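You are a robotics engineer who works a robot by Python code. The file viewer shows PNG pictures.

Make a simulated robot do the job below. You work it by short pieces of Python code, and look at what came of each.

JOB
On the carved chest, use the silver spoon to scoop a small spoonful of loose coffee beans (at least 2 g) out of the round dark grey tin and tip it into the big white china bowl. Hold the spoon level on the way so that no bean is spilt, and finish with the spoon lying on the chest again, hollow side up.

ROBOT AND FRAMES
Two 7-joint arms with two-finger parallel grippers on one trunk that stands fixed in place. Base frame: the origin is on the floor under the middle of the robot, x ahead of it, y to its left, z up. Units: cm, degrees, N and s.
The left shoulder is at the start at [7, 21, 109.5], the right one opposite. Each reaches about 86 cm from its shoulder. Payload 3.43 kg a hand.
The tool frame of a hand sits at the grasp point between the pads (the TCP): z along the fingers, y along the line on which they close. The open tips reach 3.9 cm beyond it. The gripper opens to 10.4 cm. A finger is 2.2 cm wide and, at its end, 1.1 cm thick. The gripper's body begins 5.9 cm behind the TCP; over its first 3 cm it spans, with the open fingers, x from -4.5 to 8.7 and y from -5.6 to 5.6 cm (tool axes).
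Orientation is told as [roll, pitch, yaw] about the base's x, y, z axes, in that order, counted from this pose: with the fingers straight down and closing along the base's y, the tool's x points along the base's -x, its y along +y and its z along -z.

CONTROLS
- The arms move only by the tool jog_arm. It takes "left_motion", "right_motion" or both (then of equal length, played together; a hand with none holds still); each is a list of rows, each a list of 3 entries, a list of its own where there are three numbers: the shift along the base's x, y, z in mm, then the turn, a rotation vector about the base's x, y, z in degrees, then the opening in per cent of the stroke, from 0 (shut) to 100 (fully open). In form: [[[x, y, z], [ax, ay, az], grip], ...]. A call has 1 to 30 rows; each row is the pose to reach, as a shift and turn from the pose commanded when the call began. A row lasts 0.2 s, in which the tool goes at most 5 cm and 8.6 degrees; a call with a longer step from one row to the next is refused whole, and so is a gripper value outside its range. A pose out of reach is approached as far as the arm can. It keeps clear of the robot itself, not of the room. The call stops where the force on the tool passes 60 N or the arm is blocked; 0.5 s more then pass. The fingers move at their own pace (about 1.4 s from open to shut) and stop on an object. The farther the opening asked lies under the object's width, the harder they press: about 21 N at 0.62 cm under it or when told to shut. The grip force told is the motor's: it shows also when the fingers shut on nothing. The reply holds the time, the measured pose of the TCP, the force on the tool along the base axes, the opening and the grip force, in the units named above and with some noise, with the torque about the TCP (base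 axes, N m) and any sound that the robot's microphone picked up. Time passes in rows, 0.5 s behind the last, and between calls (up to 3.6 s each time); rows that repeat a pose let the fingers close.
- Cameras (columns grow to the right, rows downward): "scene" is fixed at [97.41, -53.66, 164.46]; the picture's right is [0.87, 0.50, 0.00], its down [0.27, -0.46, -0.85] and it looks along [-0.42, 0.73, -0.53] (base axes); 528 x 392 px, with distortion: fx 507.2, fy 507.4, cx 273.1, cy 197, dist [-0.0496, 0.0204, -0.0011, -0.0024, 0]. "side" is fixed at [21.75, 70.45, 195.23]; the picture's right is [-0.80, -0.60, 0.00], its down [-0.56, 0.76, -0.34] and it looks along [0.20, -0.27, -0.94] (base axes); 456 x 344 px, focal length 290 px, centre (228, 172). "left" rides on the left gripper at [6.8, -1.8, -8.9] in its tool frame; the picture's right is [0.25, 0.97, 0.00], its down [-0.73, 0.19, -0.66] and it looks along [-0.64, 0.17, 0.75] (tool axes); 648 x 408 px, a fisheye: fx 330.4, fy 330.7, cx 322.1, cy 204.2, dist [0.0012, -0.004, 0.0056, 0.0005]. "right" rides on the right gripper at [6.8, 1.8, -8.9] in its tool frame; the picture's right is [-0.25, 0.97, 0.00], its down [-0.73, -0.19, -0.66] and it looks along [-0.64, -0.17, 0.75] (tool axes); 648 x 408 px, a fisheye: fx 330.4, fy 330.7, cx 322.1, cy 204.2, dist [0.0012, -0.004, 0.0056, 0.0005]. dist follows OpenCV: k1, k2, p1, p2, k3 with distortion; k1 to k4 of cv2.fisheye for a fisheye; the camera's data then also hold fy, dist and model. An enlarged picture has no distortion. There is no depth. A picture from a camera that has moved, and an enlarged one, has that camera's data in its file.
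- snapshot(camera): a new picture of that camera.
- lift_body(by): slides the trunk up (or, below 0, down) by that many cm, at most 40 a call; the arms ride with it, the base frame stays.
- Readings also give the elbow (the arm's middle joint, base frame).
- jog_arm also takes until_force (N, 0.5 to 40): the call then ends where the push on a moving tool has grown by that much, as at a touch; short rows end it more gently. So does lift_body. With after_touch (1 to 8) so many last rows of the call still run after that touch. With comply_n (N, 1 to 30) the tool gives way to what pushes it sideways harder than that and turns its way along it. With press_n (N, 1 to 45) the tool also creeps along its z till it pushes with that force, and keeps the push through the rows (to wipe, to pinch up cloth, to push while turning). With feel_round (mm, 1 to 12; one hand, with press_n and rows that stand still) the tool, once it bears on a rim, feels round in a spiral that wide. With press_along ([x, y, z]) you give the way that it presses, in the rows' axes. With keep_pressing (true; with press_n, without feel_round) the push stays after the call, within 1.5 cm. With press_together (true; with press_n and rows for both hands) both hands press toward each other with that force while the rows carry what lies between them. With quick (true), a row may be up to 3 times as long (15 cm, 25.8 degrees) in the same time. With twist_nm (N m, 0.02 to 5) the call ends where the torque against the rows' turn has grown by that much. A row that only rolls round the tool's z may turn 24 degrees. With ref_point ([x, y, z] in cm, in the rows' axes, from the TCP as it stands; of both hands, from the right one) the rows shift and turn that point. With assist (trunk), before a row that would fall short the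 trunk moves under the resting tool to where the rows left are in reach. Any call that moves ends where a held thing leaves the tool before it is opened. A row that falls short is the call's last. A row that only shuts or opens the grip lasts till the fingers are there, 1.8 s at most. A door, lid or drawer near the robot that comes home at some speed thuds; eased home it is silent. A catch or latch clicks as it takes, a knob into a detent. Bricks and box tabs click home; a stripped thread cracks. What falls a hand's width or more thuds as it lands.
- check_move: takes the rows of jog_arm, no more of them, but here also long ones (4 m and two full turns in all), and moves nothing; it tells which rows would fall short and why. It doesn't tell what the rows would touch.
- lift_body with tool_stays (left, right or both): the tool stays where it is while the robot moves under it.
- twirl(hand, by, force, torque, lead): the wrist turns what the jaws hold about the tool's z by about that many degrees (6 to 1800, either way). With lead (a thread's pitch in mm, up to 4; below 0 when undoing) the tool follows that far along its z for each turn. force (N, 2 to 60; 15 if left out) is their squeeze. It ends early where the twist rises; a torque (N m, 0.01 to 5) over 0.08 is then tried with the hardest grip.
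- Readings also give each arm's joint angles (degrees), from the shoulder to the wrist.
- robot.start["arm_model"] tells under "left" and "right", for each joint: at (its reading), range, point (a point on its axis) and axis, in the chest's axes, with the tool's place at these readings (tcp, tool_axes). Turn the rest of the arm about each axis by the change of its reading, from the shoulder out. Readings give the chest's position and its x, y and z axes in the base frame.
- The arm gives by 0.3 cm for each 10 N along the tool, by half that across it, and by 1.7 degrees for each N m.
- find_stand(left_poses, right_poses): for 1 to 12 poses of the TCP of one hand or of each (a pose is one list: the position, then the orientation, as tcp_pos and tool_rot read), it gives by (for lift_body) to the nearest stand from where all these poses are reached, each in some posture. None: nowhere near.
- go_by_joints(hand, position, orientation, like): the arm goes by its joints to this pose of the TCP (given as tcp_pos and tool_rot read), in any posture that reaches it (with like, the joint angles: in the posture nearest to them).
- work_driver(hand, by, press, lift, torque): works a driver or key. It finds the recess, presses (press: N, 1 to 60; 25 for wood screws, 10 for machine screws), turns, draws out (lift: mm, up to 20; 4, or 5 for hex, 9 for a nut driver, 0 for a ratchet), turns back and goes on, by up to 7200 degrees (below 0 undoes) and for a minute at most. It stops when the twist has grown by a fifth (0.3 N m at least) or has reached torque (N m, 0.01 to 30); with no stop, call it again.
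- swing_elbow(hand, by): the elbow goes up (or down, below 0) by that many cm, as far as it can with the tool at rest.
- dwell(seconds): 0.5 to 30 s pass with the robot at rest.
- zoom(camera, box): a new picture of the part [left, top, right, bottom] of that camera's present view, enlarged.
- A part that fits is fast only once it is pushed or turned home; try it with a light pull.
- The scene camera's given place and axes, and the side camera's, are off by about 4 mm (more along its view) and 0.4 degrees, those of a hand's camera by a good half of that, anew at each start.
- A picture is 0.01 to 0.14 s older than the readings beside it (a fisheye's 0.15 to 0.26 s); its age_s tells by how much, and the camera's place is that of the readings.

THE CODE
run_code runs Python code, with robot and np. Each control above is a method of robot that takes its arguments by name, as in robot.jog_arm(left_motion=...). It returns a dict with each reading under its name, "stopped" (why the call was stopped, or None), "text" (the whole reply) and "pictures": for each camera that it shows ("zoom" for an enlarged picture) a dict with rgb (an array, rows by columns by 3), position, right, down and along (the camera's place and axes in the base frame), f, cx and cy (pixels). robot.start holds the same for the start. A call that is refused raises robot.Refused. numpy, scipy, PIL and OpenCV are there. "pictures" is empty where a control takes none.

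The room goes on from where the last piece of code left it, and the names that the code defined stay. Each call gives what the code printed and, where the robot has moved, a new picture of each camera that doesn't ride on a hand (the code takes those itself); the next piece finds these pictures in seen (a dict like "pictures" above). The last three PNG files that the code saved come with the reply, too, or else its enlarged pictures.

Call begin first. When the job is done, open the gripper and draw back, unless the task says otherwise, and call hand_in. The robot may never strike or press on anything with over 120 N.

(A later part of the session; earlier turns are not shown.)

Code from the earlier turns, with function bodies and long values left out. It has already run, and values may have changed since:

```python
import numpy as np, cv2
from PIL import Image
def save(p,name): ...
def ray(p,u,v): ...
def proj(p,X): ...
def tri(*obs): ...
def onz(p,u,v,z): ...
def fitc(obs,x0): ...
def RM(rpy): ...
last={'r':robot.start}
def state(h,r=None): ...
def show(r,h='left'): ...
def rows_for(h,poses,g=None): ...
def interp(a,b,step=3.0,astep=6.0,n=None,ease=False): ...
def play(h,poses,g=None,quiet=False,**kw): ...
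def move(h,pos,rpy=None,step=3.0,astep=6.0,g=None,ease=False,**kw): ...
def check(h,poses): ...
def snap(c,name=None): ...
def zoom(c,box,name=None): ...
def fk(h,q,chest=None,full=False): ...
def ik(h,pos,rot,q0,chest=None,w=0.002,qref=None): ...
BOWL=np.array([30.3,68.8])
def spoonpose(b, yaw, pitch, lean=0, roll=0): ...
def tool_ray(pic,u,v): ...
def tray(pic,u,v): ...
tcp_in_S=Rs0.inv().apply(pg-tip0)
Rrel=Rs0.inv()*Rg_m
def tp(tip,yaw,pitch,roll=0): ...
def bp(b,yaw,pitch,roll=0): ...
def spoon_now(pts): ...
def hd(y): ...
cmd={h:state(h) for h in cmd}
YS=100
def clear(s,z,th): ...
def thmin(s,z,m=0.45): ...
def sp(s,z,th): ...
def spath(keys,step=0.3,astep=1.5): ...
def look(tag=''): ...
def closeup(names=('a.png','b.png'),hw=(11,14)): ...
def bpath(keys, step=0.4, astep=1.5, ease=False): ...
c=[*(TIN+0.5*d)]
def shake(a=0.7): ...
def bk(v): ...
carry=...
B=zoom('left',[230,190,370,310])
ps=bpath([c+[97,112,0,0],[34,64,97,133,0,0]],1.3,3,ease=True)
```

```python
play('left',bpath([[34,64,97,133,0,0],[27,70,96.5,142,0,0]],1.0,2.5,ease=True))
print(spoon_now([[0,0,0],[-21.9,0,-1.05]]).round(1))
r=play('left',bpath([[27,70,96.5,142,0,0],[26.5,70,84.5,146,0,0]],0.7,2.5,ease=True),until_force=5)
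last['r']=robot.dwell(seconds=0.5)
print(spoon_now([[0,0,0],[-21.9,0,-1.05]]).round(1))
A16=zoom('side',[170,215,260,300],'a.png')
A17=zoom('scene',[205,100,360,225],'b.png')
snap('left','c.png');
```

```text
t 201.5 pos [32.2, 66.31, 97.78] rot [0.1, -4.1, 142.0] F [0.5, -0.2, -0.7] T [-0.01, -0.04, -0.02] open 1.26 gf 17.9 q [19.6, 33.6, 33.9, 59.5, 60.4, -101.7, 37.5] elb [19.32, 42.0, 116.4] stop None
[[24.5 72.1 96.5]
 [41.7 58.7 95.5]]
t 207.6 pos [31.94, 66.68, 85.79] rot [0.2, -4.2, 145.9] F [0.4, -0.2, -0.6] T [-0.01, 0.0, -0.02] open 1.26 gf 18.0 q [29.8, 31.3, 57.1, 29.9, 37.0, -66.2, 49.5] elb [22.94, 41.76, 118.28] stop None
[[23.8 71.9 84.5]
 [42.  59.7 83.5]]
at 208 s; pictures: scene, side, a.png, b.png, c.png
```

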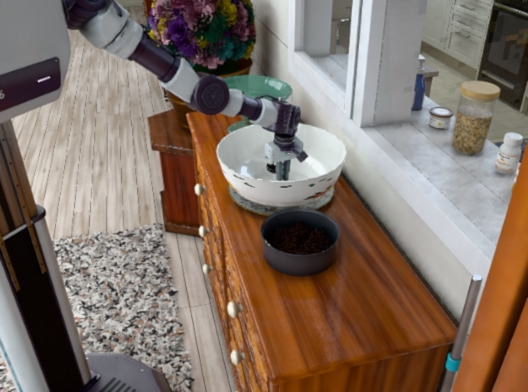

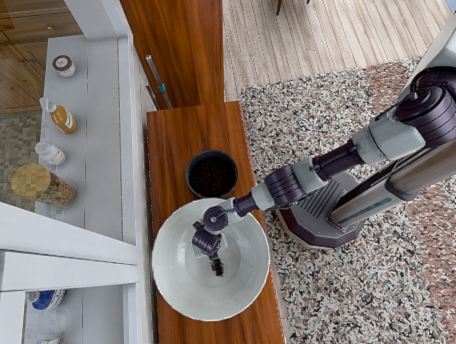

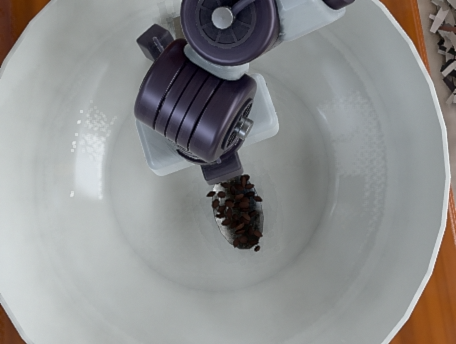

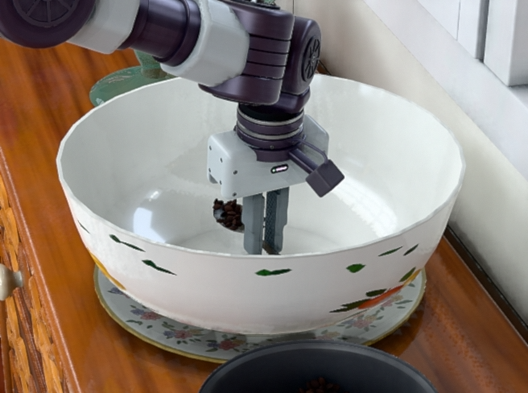

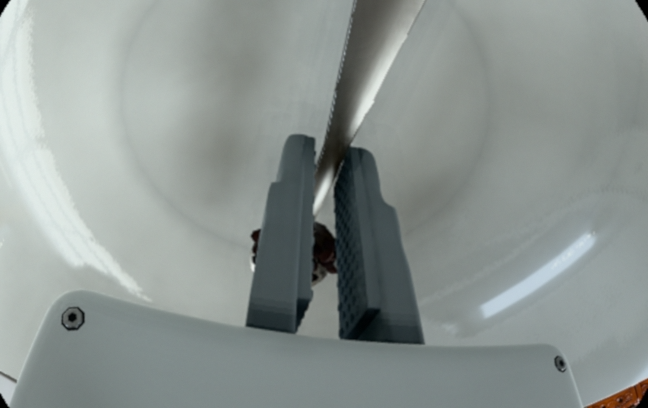

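```python
tk=[[26.5,70,84.5,146,0,0],[26.7,69.8,84,150,15,0],[28.5,68.5,83.6,157,30,0],[32,66,84,165,45,0]]
check('left',[bk(v) for v in tk[1:]+[[35.5,63.5,84.8,168,64,0]]])
r=play('left',bpath(tk,0.6,2.0),until_force=5)
last['r']=robot.dwell(seconds=1)
A16=zoom('side',[170,215,260,300],'a.png')
A17=zoom('scene',[205,100,360,225],'b.png')
snap('left','c.png');
```

```text
every row is in reach
t 213.7 pos [35.47, 65.17, 89.43] rot [0.4, 40.5, 165.1] F [0.0, 0.4, -1.2] T [0.01, -0.01, 0.02] open 1.26 gf 17.6 q [33.5, 32.6, 104.4, 40.0, 26.4, -81.8, 40.7] elb [21.98, 42.59, 118.57] stop None
at 215 s; pictures: scene, side, a.png, b.png, c.png
```

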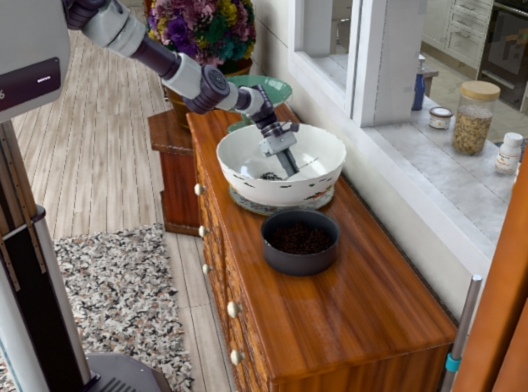

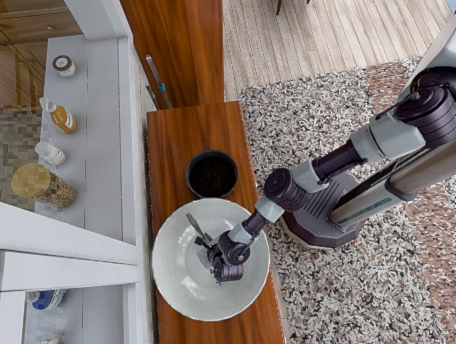

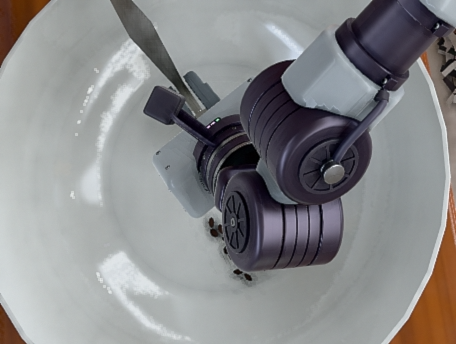

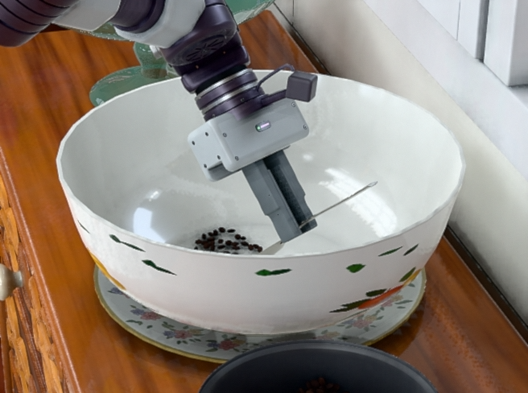

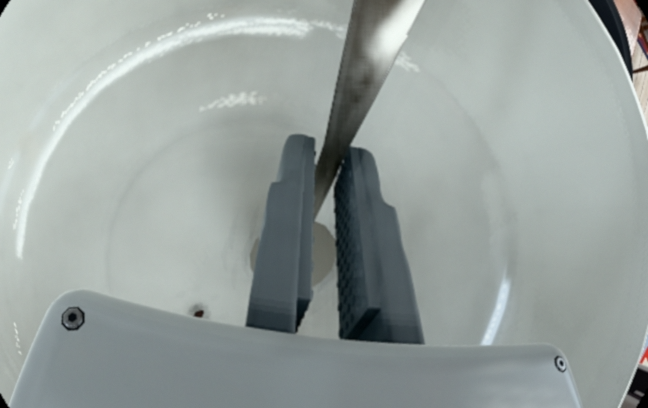

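```python
r=play('left',bpath([[32,66,84,165,45,0],[34.5,64.2,84.8,167,58,0]],0.6,2.0),until_force=5)
last['r']=robot.dwell(seconds=1)
play('left',bpath([[34.5,64.2,84.8,167,58,0],[32,66,87,160,40,0],[31,66.5,94,148,15,0],[34,64,97.5,135,0,0]],1.0,3.0))
last['r']=robot.dwell(seconds=0.5)
A16=zoom('side',[180,222,245,295],'a.png')
A17=zoom('scene',[205,100,360,225],'b.png')
snap('left','c.png');
```

```text
t 216.8 pos [36.8, 63.9, 90.73] rot [0.0, 53.9, 166.8] F [0.2, 0.4, -1.5] T [-0.02, 0.04, 0.01] open 1.26 gf 18.4 q [34.8, 33.0, 116.2, 41.2, 23.5, -88.0, 36.5] elb [22.23, 42.8, 118.77] stop None
t 223.0 pos [38.68, 59.68, 98.8] rot [0.2, -4.0, 134.9] F [-0.1, -0.6, -1.3] T [0.02, 0.01, -0.01] open 1.26 gf 18.4 q [17.7, 28.1, 27.0, 73.0, 41.7, -107.1, 59.0] elb [18.93, 38.88, 114.29] stop None
at 224 s; pictures: scene, side, a.png, b.png, c.png
```

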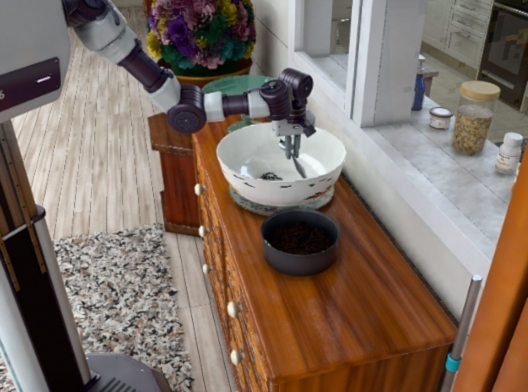

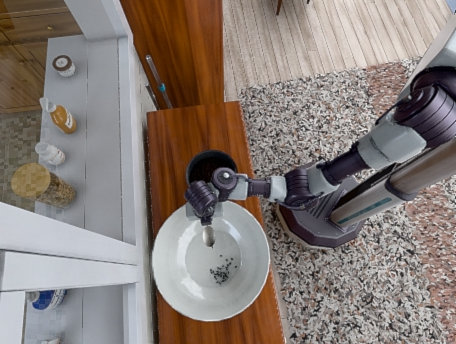

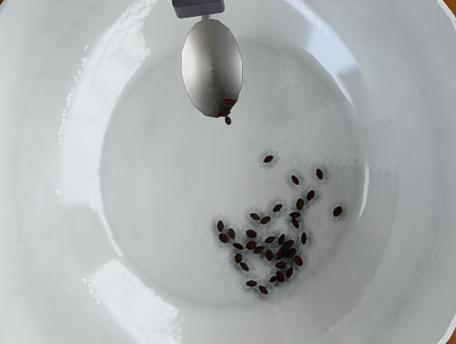

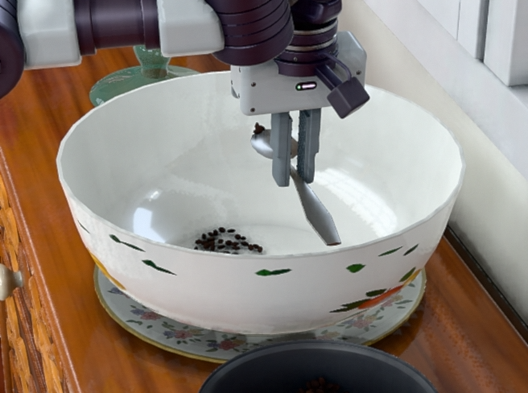

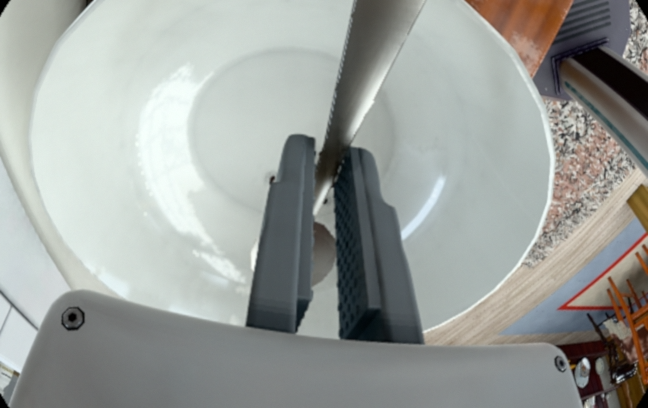

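```python
CU=closeup(hw=(12,10))
Zb=zoom('side',[203,250,247,290]);Image.fromarray(Zb['rgb']).resize((1140,860),Image.LANCZOS).save('c.png')
```

```text
at 224 s; pictures: a.png, b.png, c.png
```

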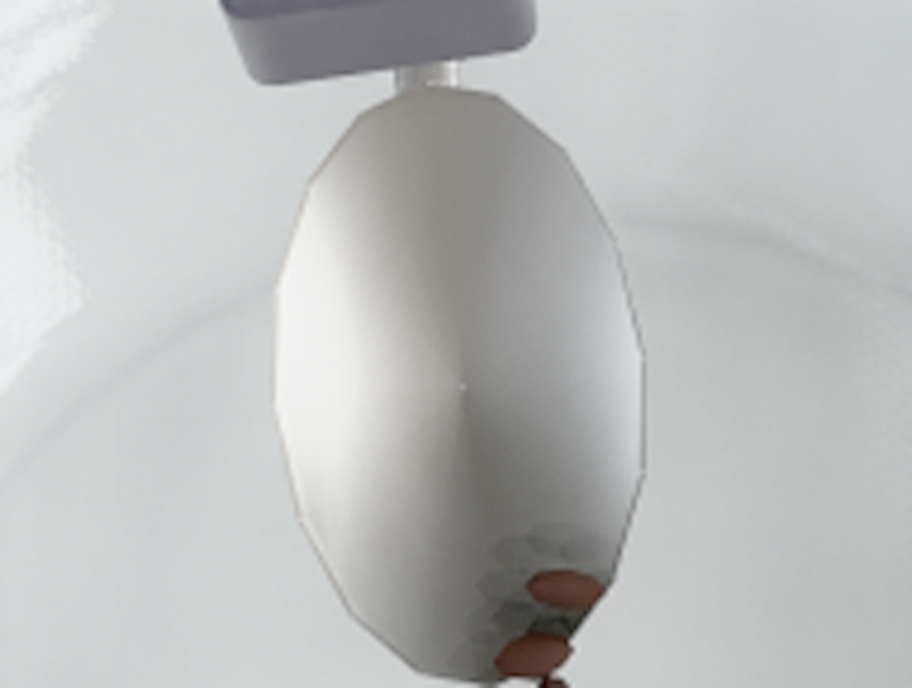

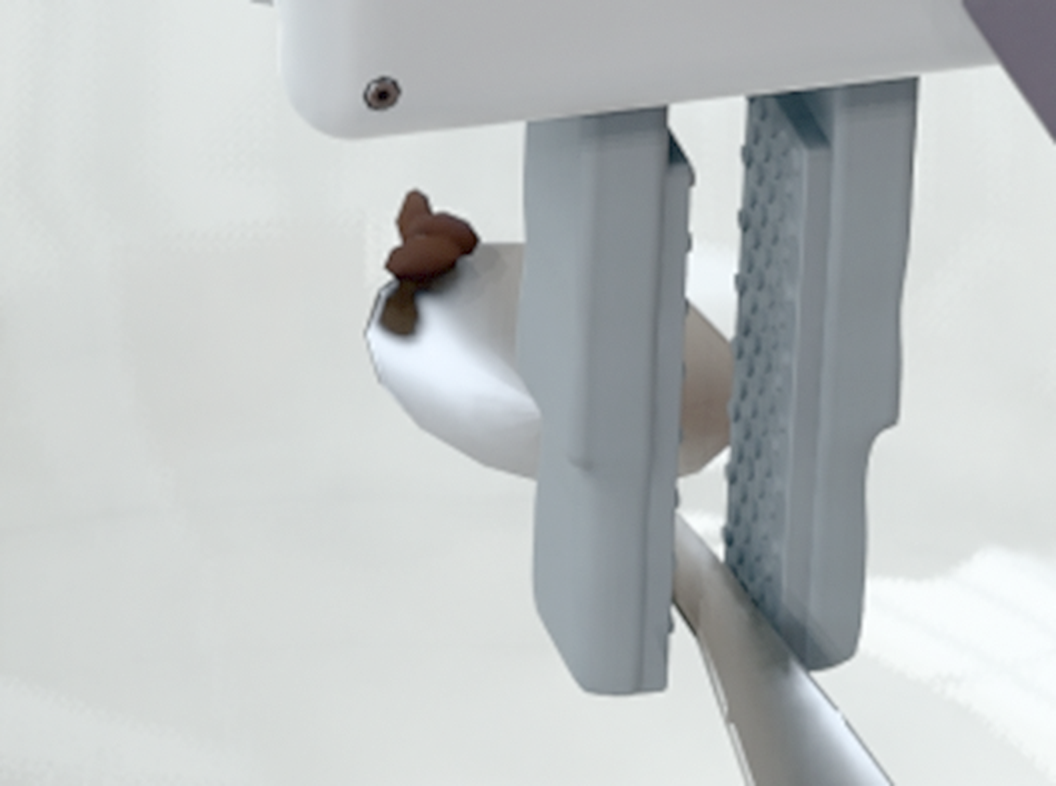

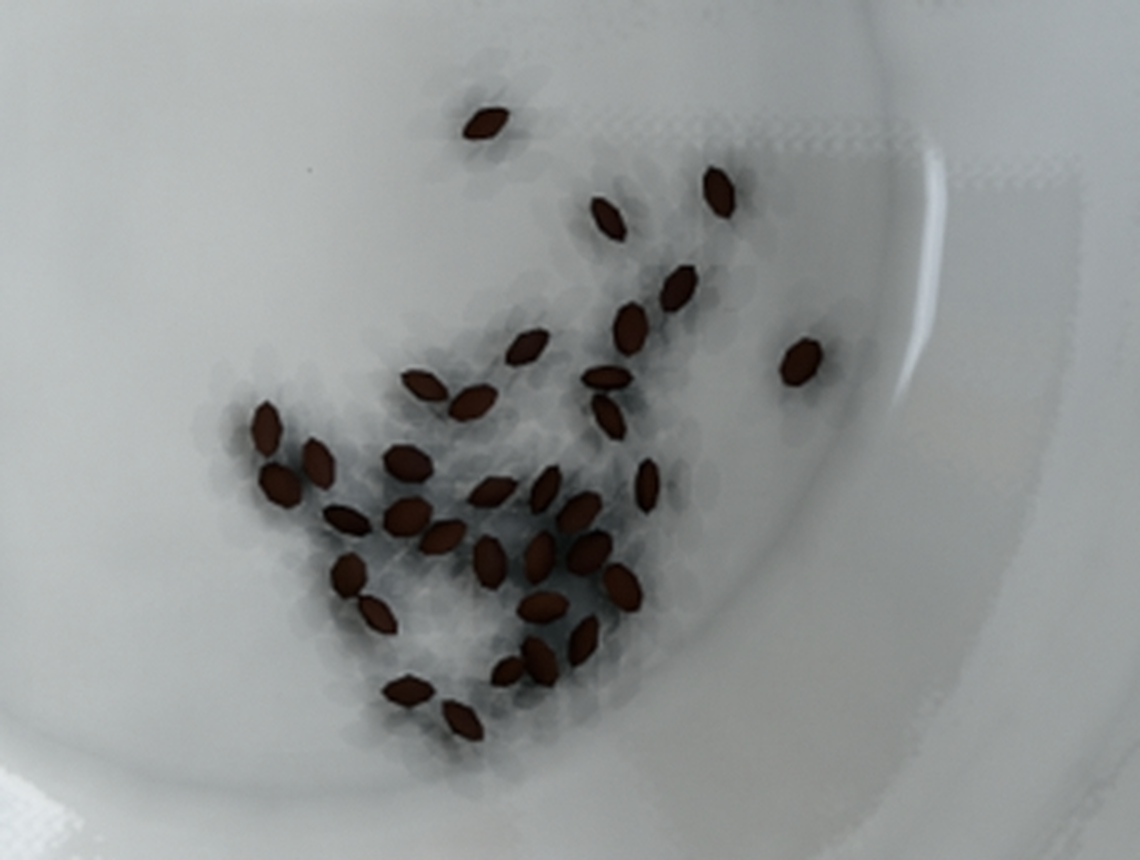

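```python
dn=[[34,64,97.5,135,0,0],[31,66.5,94,148,15,0],[33,65.5,87,162,42,0],[36.5,62,85.2,172,70,0]]
check('left',[bk(v) for v in dn[1:]+[[36.5,62,85.2,172,70,-20],[36.5,61,85.2,172,66,15]]])
r=play('left',bpath(dn,1.0,3.0))
p0,R0_=cmd['left'];f3=np.array([*hd(172),0]);n3=np.array([-f3[1],f3[0],0])
sh=[(p0+n3*1.0*s,R0_) for s in (1,-1,1,-1,1,-1,0)]+[(p0+f3*1.0*s,R0_) for s in (1,-1,1,-1,1,-1,0,0)]
play('left',sh)
last['r']=robot.dwell(seconds=0.5)
A17=zoom('scene',[250,150,320,200],'b.png')
B=zoom('left',[230,190,370,310],'c.png')
print(spoon_now([[0,0,0]]))
```

```text
every row is in reach
t 229.7 pos [37.6, 61.94, 91.5] rot [-0.2, 66.0, 171.7] F [0.5, -0.3, -0.7] T [0.0, 0.01, -0.01] open 1.26 gf 17.6 q [36.7, 31.7, 129.1, 44.9, 23.6, -92.8, 30.1] elb [22.52, 41.5, 118.29] stop None
t 233.2 pos [37.57, 62.24, 91.58] rot [-0.2, 65.8, 171.9] F [-1.1, -0.2, -1.0] T [-0.01, 0.0, -0.03] open 1.26 gf 18.2 q [36.6, 31.9, 129.0, 44.5, 24.3, -92.7, 29.4] elb [22.61, 41.51, 118.28] stop None
[[35.50605173 62.36089034 82.02388197]]
at 234 s; pictures: scene, side, b.png, c.png
```

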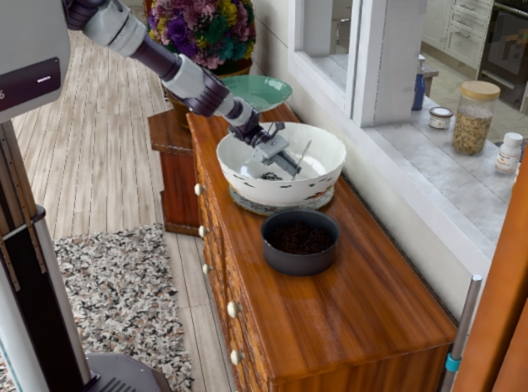

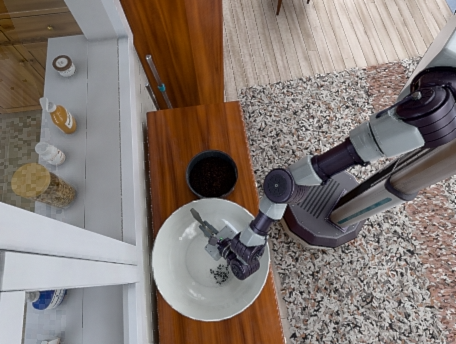

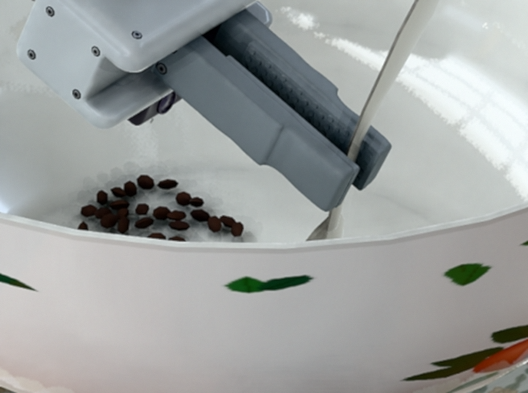

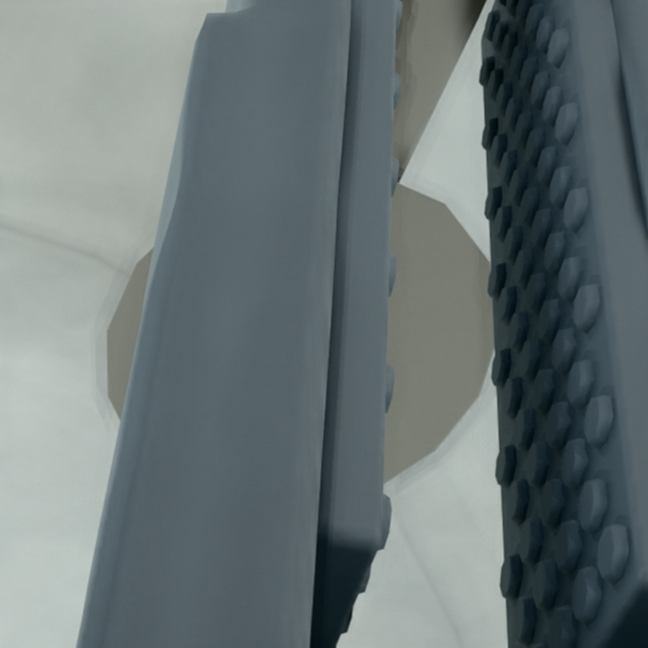

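```python
play('left',bpath([[36.5,62,85.2,172,70,0],[34,65,90,170,60,0]],0.8,3.0))
last['r']=robot.dwell(seconds=0.5)
A17=zoom('scene',[255,150,305,188],'b.png')
A16=zoom('side',[180,222,245,295],'a.png')
snap('left','c.png');
```

```text
t 235.6 pos [36.34, 64.79, 96.1] rot [0.2, 55.9, 170.3] F [0.2, 0.7, -0.4] T [0.01, 0.03, 0.01] open 1.26 gf 17.9 q [38.4, 29.9, 109.5, 56.0, 31.4, -98.6, 35.5] elb [24.08, 41.23, 118.98] stop None
at 236 s; pictures: scene, side, b.png, a.png, c.png
```

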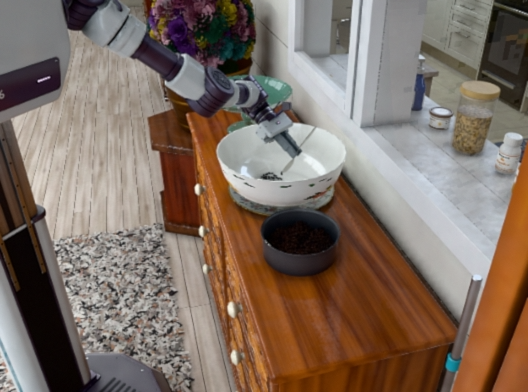

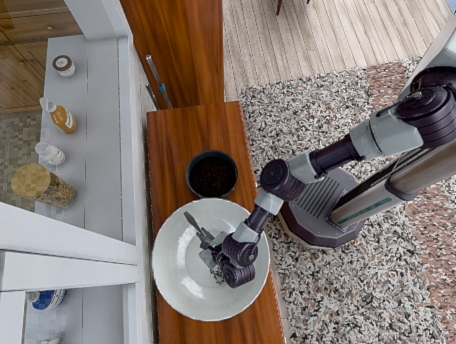

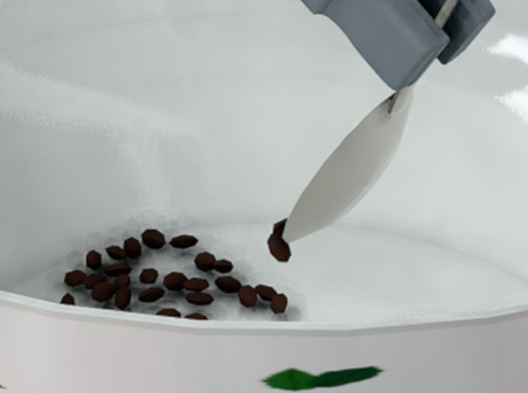

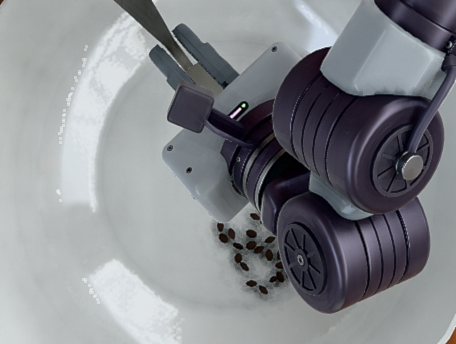

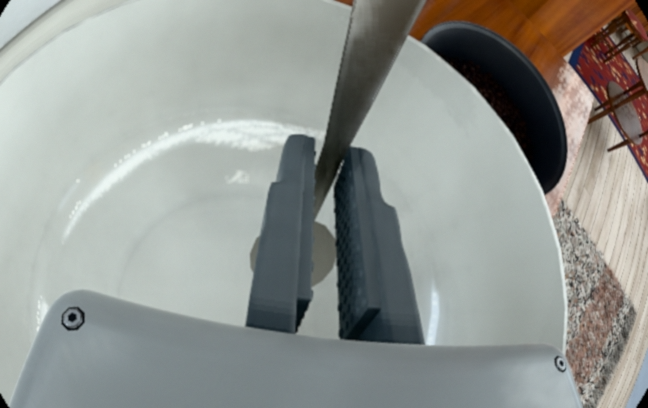

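```python
sideb=[(485,122),(718,192),(608,218),(678,288),(630,328),(801,362),(527,347),(424,385),(473,402),(606,377),(608,417),(267,428),(318,462),(280,485),(408,463),(647,485),(492,491),(545,488),(579,511),(346,520),(407,516),(442,536),(489,562),(540,556),(589,552),(622,586),(348,575),(377,614),(542,606),(584,640),(539,661),(507,671),(408,690),(463,720)]
sc=[(279,303),(265,292),(247,295),(228,284),(183,241),(153,238),(132,247),(94,259),(75,278),(67,299),(205,261),(223,265),(149,275),(174,281),(195,283),(199,298),(151,294)]
for z in np.arange(78.5,82,0.25):
    Xs=np.array([onz(Zb,u/2.5,v/2.5,z) for u,v in sideb]);uv=proj(A17,Xs)
    best=min((np.mean([np.min(np.linalg.norm(uv+[du,0]-s,axis=1)) for s in sc]),du) for du in range(-20,21,2))
    print(z,np.round(best,1))
print(Xs.min(0),Xs.max(0))
```

```text
78.5 [31.8 16. ]
78.75 [27.2 20. ]
79.0 [23.9 20. ]
79.25 [20.7 20. ]
79.5 [17.7 -6. ]
79.75 [14.1  6. ]
80.0 [10.6  4. ]
80.25 [4.9 2. ]
80.5 [2.4 2. ]
80.75 [8.7 2. ]
81.0 [ 11.4 -18. ]
81.25 [ 12.6 -18. ]
81.5 [ 14.1 -14. ]
81.75 [ 15. -12.]
[21.26198078 64.87426827 81.75      ] [28.05334839 74.5568949  81.75      ]
at 236 s; pictures: none, as the robot has not moved
```

```python
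k1=tp([33.5,64.5,82],168,58)
check('left',[k1,tp([33.5,64.5,80.2],168,58)])
play('left',interp(cmd['left'],k1,0.8,2))
r=play('left',interp(cmd['left'],tp([33.5,64.5,80.35],168,58),0.12,2),until_force=2.5)
print(spoon_now([[0,0,0]]))
if not r['stopped']:
    for t in ([34.0,66,80.35],[33.5,63,80.35],[36,63,80.35]):
        r=play('left',interp(cmd['left'],tp(t,168,58),0.4,2),until_force=3)
        if r['stopped']: break
B=zoom('left',[200,110,400,310],'c.png')
play('left',interp(cmd['left'],bk([34,65,90,170,60,0]),0.8,2))
last['r']=robot.dwell(seconds=0.5)
A17=zoom('scene',[255,150,305,188],'b.png')
```

```text
every row is in reach
t 238.1 pos [37.64, 63.7, 90.95] rot [0.5, 53.7, 168.2] F [0.2, -0.4, -1.6] T [0.03, 0.02, 0.02] open 1.26 gf 18.3 q [36.1, 32.7, 116.0, 41.4, 26.0, -86.6, 35.1] elb [22.65, 42.62, 118.77] stop None
t 241.2 pos [37.63, 63.71, 89.19] rot [0.6, 53.6, 168.3] F [0.5, -0.1, -0.5] T [0.01, 0.03, -0.02] open 1.26 gf 18.1 q [33.8, 34.8, 120.2, 34.1, 22.7, -81.7, 36.2] elb [20.85, 43.44, 118.87] stop None
[[33.60183832 64.34533774 80.30504871]]
t 243.3 pos [38.1, 65.18, 89.29] rot [0.5, 53.6, 168.2] F [-0.5, 0.7, -0.8] T [0.04, 0.0, -0.01] open 1.26 gf 18.0 q [31.1, 39.7, 122.9, 23.3, 18.5, -76.1, 40.5] elb [18.84, 45.6, 119.82] stop None
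t 245.9 pos [37.72, 62.27, 89.17] rot [0.5, 53.7, 168.2] F [-0.2, 1.0, -1.0] T [0.01, 0.05, 0.01] open 1.26 gf 18.3 q [35.5, 31.0, 118.3, 41.5, 25.5, -85.3, 33.4] elb [22.88, 41.54, 118.34] stop None
t 247.7 pos [40.08, 62.22, 89.29] rot [0.5, 53.8, 168.3] F [0.2, 0.4, -0.7] T [0.0, 0.02, -0.01] open 1.26 gf 18.6 q [37.0, 32.1, 118.4, 37.1, 24.5, -80.8, 35.2] elb [23.12, 42.14, 118.89] stop None
t 250.3 pos [35.99, 64.83, 96.14] rot [0.1, 55.9, 170.2] F [-0.6, -0.4, -0.4] T [-0.02, 0.04, 0.01] open 1.26 gf 18.8 q [38.2, 30.0, 109.4, 56.0, 32.8, -98.9, 34.2] elb [24.24, 41.31, 119.07] stop None
at 251 s; pictures: scene, side, c.png, b.png
```

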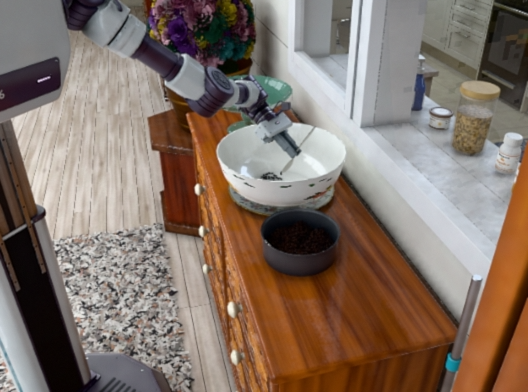

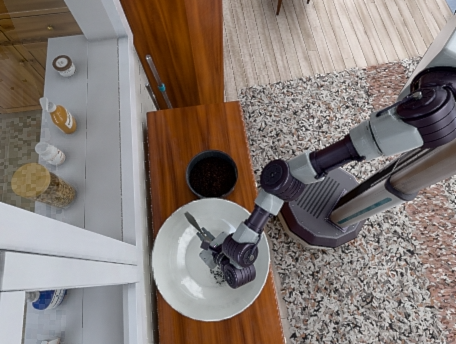

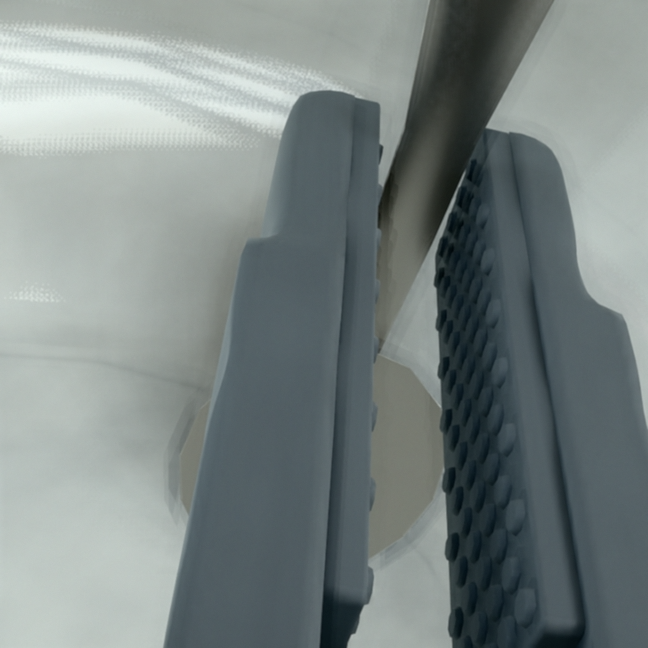

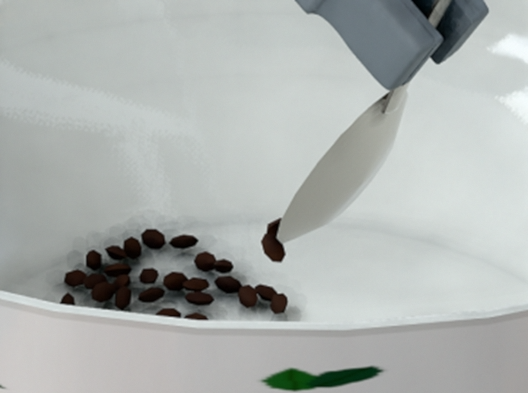

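```python
play('left',interp(cmd['left'],tp([34,64,81],168,58),0.8,2),quiet=True)
for z in (80.4,80.2,80.0,79.8,79.6,79.4,79.2):
    r=play('left',[tp([34,64,z],168,58)]*5,quiet=True)
    print(z,spoon_now([[0,0,0]]).round(2),r['left_force'],r['left_wrist_torque'])
    if r['left_force'][2]>0.3: break
B=zoom('left',[200,110,400,310],'c.png')
A16=zoom('side',[180,222,245,295],'a.png')
```

```text
80.4 [[33.95 63.87 80.51]] [1.0, 0.6, -0.4] [-0.02, 0.02, 0.02]
80.2 [[34.14 63.99 80.19]] [0.1, 0.7, -0.5] [-0.02, -0.02, 0.0]
80.0 [[34.13 63.95 80.13]] [0.3, -0.8, -1.1] [-0.01, 0.03, -0.02]
79.8 [[34.01 63.86 79.78]] [0.2, 0.4, 0.6] [0.03, 0.04, 0.0]
at 258 s; pictures: scene, side, c.png, a.png
```

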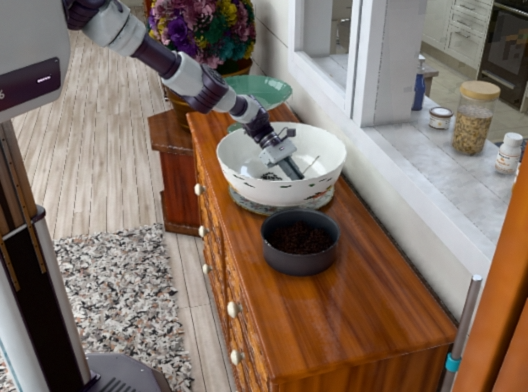

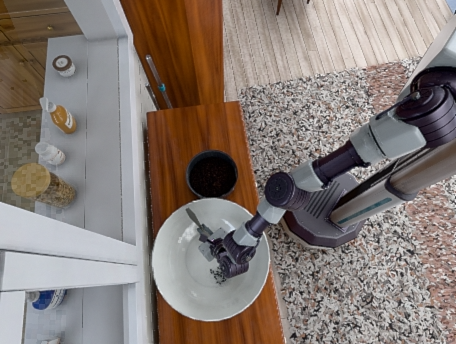

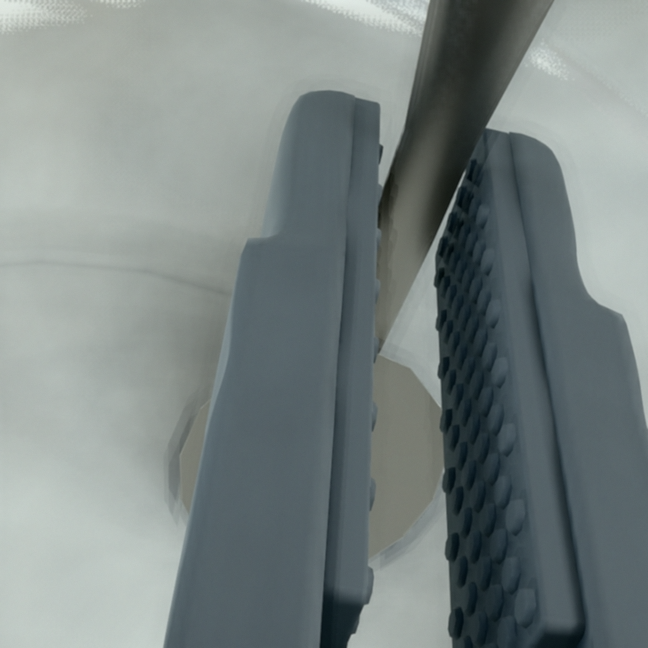

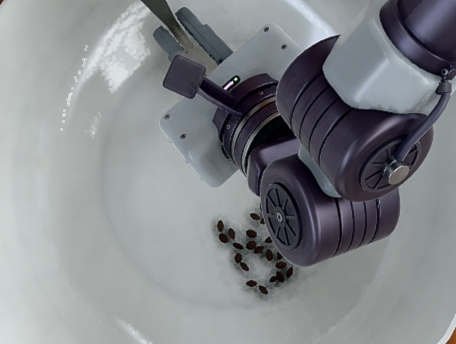

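```python
last['r']=robot.dwell(seconds=2);show(last['r'])
for t in ([34.0,62.5,79.8],[34,64.5,79.8],[32.5,64.5,79.8],[35.5,64,79.8]):
    r=play('left',interp(cmd['left'],tp(t,168,58),0.4,2),until_force=4)
    if r['stopped']: break
B=zoom('left',[200,110,400,310],'c.png')
play('left',interp(cmd['left'],bk([34,65,90,170,60,0]),0.8,2))
last['r']=robot.dwell(seconds=0.5)
A17=zoom('scene',[255,150,305,188],'b.png')
snap('left','a.png');
```

```text
t 259.6 pos [38.01, 63.18, 88.67] rot [-0.3, 53.6, 167.9] F [0.0, -0.9, -0.7] T [-0.01, -0.02, 0.01] open 1.26 gf 18.1 q [34.4, 34.0, 120.9, 34.6, 23.5, -80.6, 34.5] elb [21.62, 43.24, 118.85] stop None
t 260.8 pos [38.15, 61.61, 88.69] rot [-0.3, 53.6, 167.9] F [0.1, -0.6, -0.3] T [0.02, 0.03, 0.01] open 1.26 gf 18.4 q [36.1, 30.1, 118.9, 42.1, 25.9, -84.2, 32.2] elb [22.97, 41.06, 118.14] stop None
t 262.3 pos [38.16, 63.71, 88.79] rot [-0.3, 53.6, 167.9] F [-0.2, -0.1, -0.8] T [0.01, -0.01, 0.01] open 1.26 gf 18.1 q [33.7, 35.4, 121.4, 32.0, 22.7, -79.5, 35.4] elb [20.75, 43.85, 119.14] stop None
t 263.6 pos [36.62, 63.79, 88.55] rot [-0.3, 53.6, 167.9] F [0.3, -0.3, -1.0] T [-0.01, 0.0, -0.01] open 1.26 gf 17.7 q [32.7, 35.0, 121.8, 34.1, 23.2, -81.8, 34.2] elb [20.43, 43.0, 118.78] stop None
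t 265.7 pos [39.78, 63.3, 88.57] rot [-0.3, 53.6, 167.9] F [0.7, 0.0, -1.5] T [-0.01, -0.02, -0.01] open 1.26 gf 18.3 q [34.8, 35.0, 121.2, 31.0, 22.4, -77.6, 35.9] elb [21.18, 43.31, 119.05] stop None
t 268.4 pos [36.17, 64.74, 96.05] rot [0.2, 55.9, 169.9] F [0.1, 0.7, 0.5] T [0.02, 0.0, 0.03] open 1.26 gf 18.1 q [38.2, 30.3, 109.0, 55.2, 33.9, -98.6, 33.2] elb [24.47, 41.18, 119.0] stop None
at 269 s; pictures: scene, side, c.png, b.png, a.png
```

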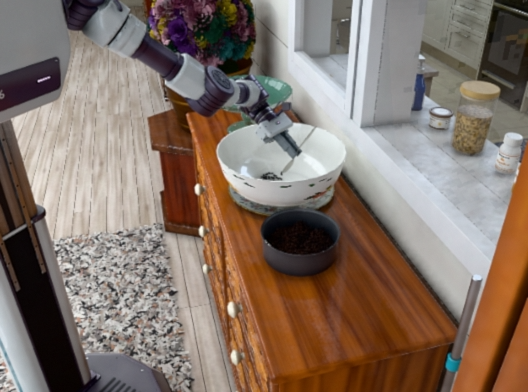

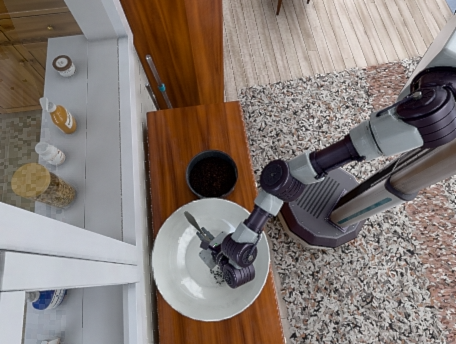

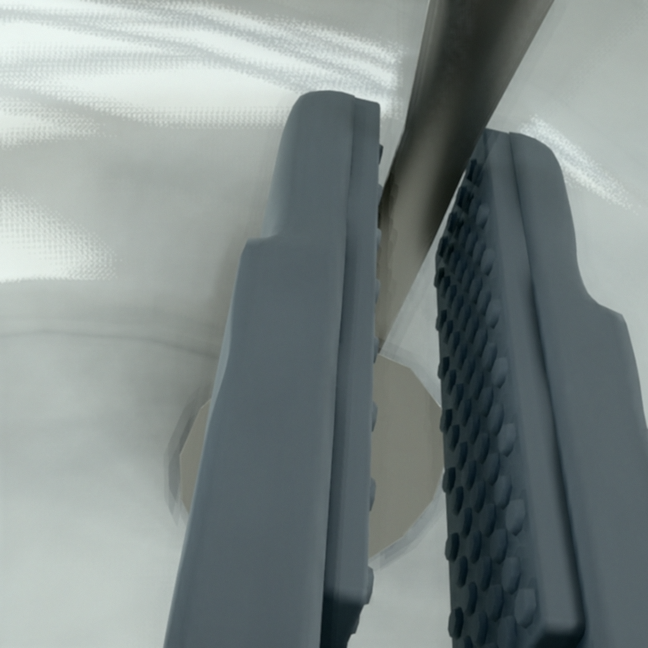

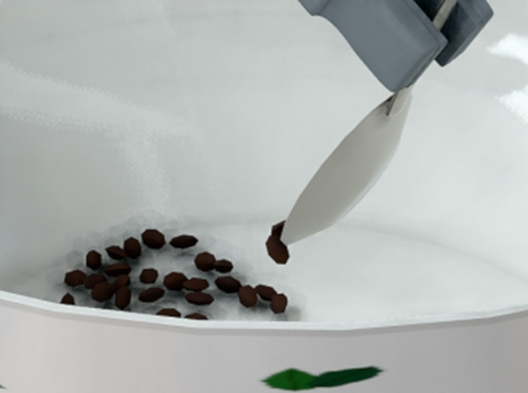

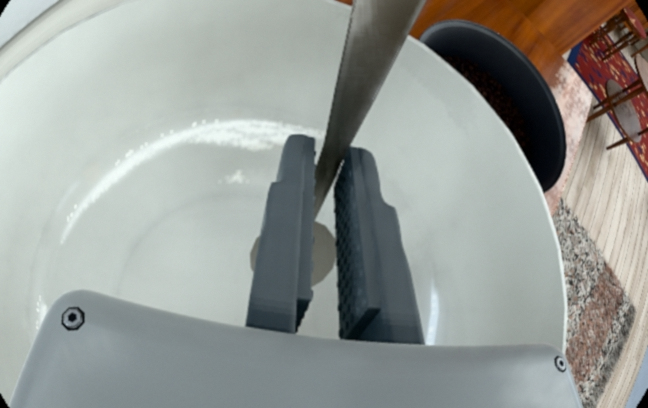

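```python
X=spoon_now([[0,0,0],[-6.9,0,0],[-21.9,0,-0.5]]);print(X.round(2));print(proj(A17,X).round())
A18=zoom('scene',[272,160,298,180]);Image.fromarray((255*(A18['rgb']/255.)**0.7).astype(np.uint8)).resize((1056,786),Image.LANCZOS).save('a.png')
print(proj(A18,X).round()*2, A18['f']/np.dot(X[0]-A18['position'],A18['along'])*2)
```

```text
[[ 32.49  65.21  87.  ]
 [ 35.88  64.62  92.98]
 [ 43.68  63.27 105.73]]
[[ 284.  259.]
 [ 379.  116.]
 [ 622. -216.]]
[[ 436.  548.]
 [ 716.  128.]
 [1432. -850.]] 98.91655854604741
at 269 s; pictures: a.png
```

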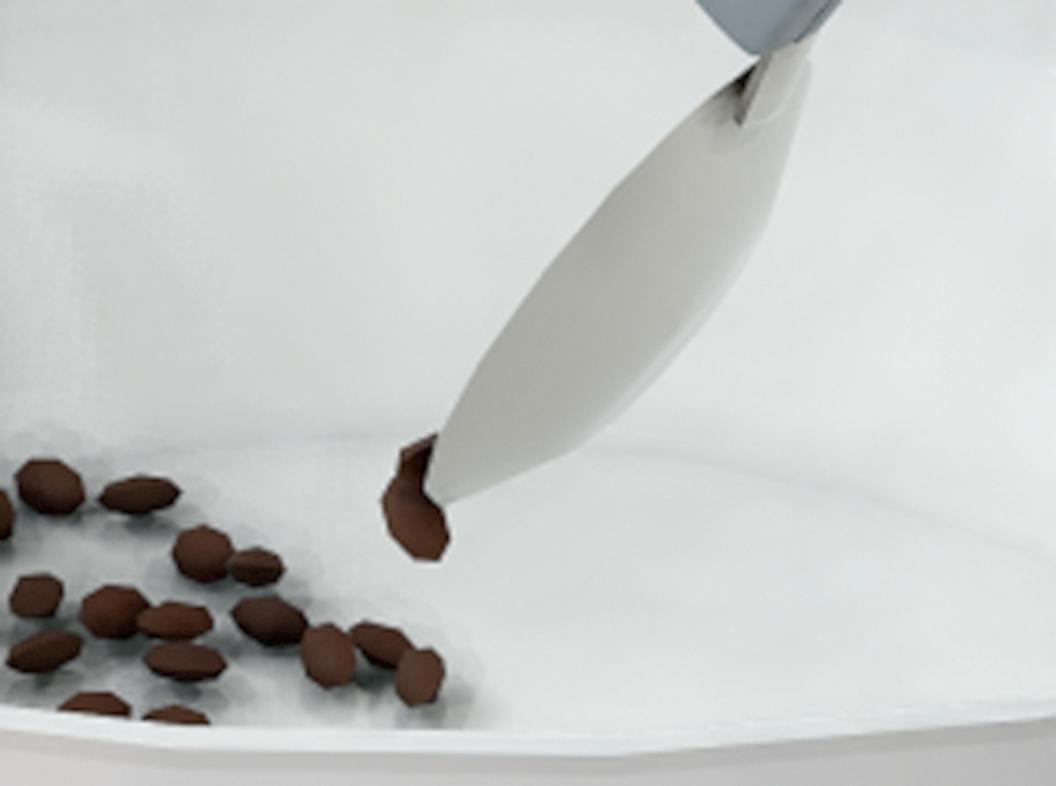

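```python
play('left',interp(cmd['left'],tp([34,64,80.6],168,58),0.8,2),quiet=True)
for z in (79.8,79.6,79.4,79.2,79.0,78.8):
    play('left',[tp([34,64,z],168,58)]*2,quiet=True)
    r=robot.dwell(seconds=1.5);last['r']=r
    print(z,spoon_now([[0,0,0]]).round(2),r['left_force'],r['left_wrist_torque'])
    if r['left_force'][2]>0.6: break
zt=z
B=zoom('left',[200,110,400,310],'c.png')
```

```text
79.8 [[34.03 63.94 79.75]] [0.1, -0.3, -1.5] [0.0, -0.02, 0.01]
79.6 [[34.08 63.92 79.58]] [0.6, 0.1, -0.9] [-0.01, 0.0, 0.03]
79.4 [[34.22 63.98 79.45]] [-1.1, -0.3, -1.0] [-0.01, 0.0, -0.05]
79.2 [[34.22 63.92 79.21]] [0.5, -0.8, 0.4] [0.04, 0.04, 0.01]
79.0 [[34.2  63.96 78.95]] [0.1, -0.5, -0.5] [0.03, 0.01, -0.01]
78.8 [[34.27 64.03 78.93]] [0.2, 0.7, 0.5] [0.03, 0.0, 0.02]
at 285 s; pictures: scene, side, c.png
```

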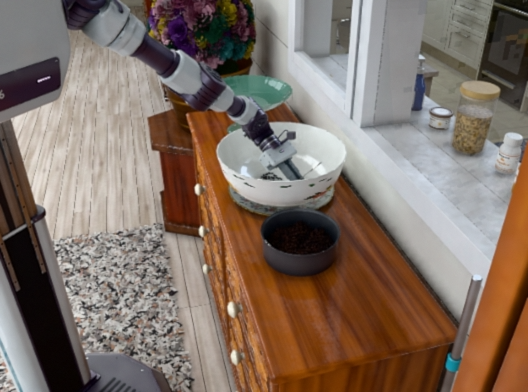

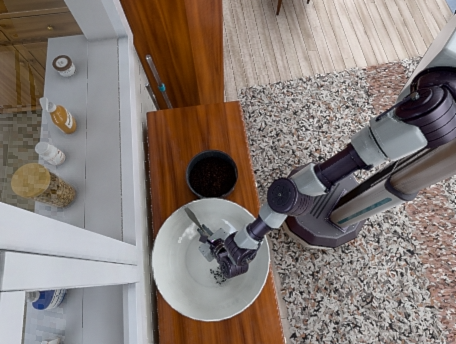

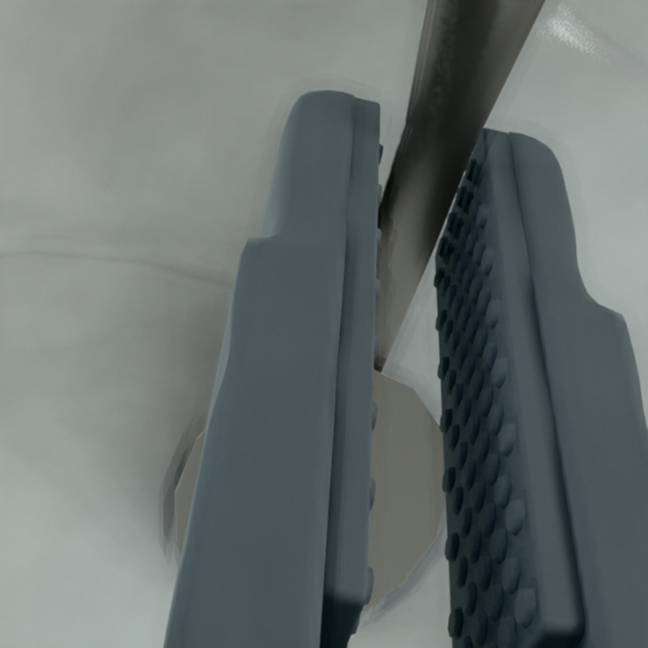

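```python
for t in ([34.2,62.8,78.95],[36,62.6,78.95]):
    r=play('left',interp(cmd['left'],tp(t,168,58),0.4,2),until_force=4)
    if r['stopped']: break
play('left',interp(cmd['left'],tp([36,62.6,81],168,58),0.5,2),quiet=True)
play('left',interp(cmd['left'],bk([34,65,90,170,60,0]),0.8,2))
last['r']=robot.dwell(seconds=0.5)
A17=zoom('scene',[255,150,305,188],'b.png')
snap('left','a.png');B=zoom('left',[200,110,400,310],'c.png')
```

```text
t 285.9 pos [38.29, 61.93, 87.94] rot [-0.2, 53.9, 167.9] F [0.6, -0.2, -0.8] T [0.0, 0.01, -0.02] open 1.26 gf 18.1 q [34.6, 32.6, 121.8, 35.7, 24.2, -80.5, 32.7] elb [21.81, 42.44, 118.23] stop None
t 287.3 pos [40.12, 61.85, 87.82] rot [-0.1, 53.8, 167.9] F [-0.6, -0.1, -0.2] T [0.0, -0.01, 0.02] open 1.26 gf 17.6 q [35.6, 32.9, 121.8, 33.1, 23.4, -77.6, 34.0] elb [22.39, 42.5, 118.72] stop None
t 291.9 pos [36.14, 64.67, 95.99] rot [0.0, 55.9, 169.7] F [-0.7, -0.7, -1.2] T [0.02, -0.02, -0.02] open 1.26 gf 18.2 q [38.2, 30.3, 108.7, 55.3, 34.8, -98.6, 32.4] elb [24.17, 40.89, 118.96] stop None
at 292 s; pictures: scene, side, b.png, a.png, c.png
```

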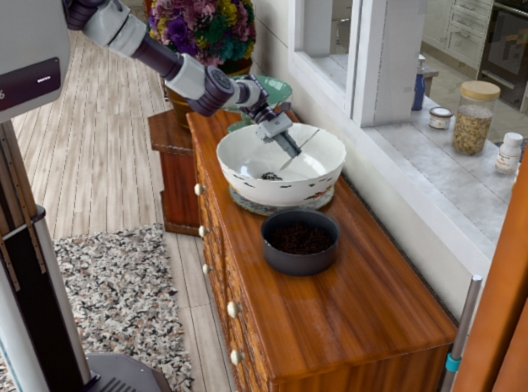

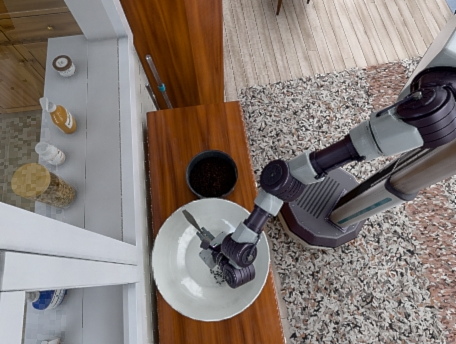

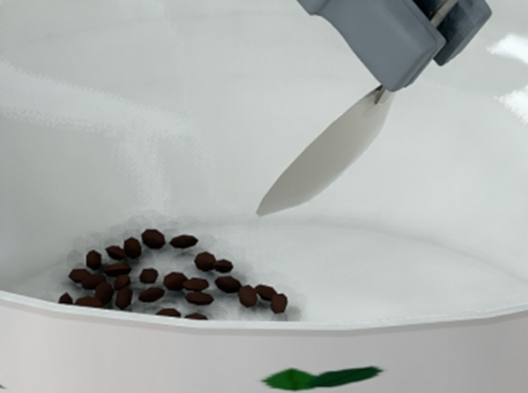

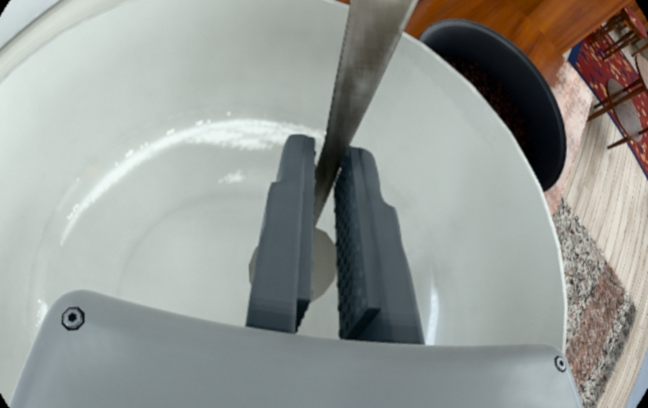

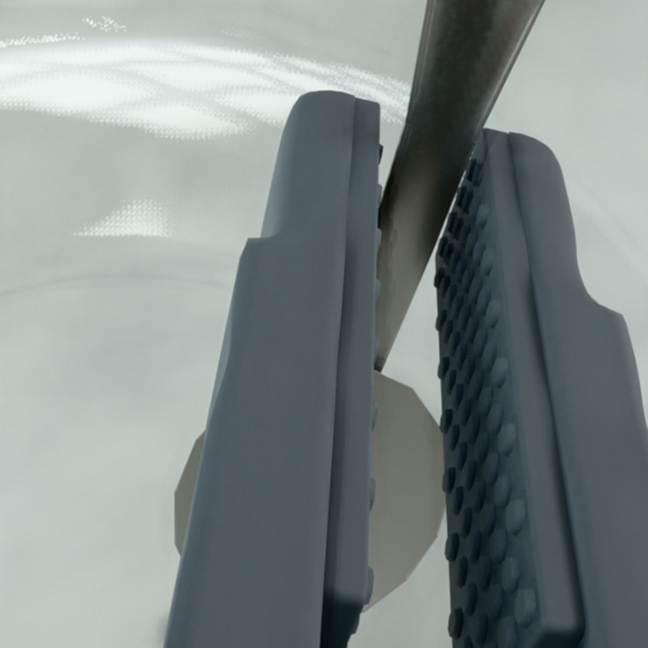

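```python
Rrel0=Rrel;tcp0=tcp_in_S.copy()
def set_pivot(a):
    global Rrel,tcp_in_S
    g=np.array([-9.6,0,0.0]);Q=RM([0,a,0])   # tool turned by +a about the grip point in the spoon frame
    Rrel=Q*Rrel0;tcp_in_S=g+Q.apply(tcp0-g)
set_pivot(8)
print(proj(A17,spoon_now([[0,0,0]])).round())
k=[bk([32,66,94,150,20,0]),bk([36,61.5,98,135,2,0])]
check('left',k)
play('left',interp(cmd['left'],k[0],1,3)+interp(k[0],k[1],1,3))
last['r']=robot.dwell(seconds=0.5)
Zb2=zoom('side',[178,228,250,295]);Image.fromarray(Zb2['rgb']).resize((1140,860),Image.LANCZOS).save('a.png')
Zb3=zoom('side',[203,250,247,290]);Image.fromarray(Zb3['rgb']).resize((1140,860),Image.LANCZOS).save('b.png')
CU=closeup(names=('c.png','d.png'),hw=(15,14))
Image.open('c.png').save('c.png');Image.open('b.png').save('b.png');Image.open('a.png').save('a.png')
```

```text
[[254. 227.]]
every row is in reach
t 297.3 pos [40.46, 57.22, 99.57] rot [0.1, 5.8, 134.9] F [0.4, 0.5, -1.1] T [0.0, 0.0, 0.0] open 1.26 gf 18.4 q [20.3, 24.2, 34.3, 75.7, 40.1, -110.2, 56.0] elb [20.44, 37.13, 113.71] stop None
at 298 s; pictures: scene, side, c.png, b.png, a.png
```

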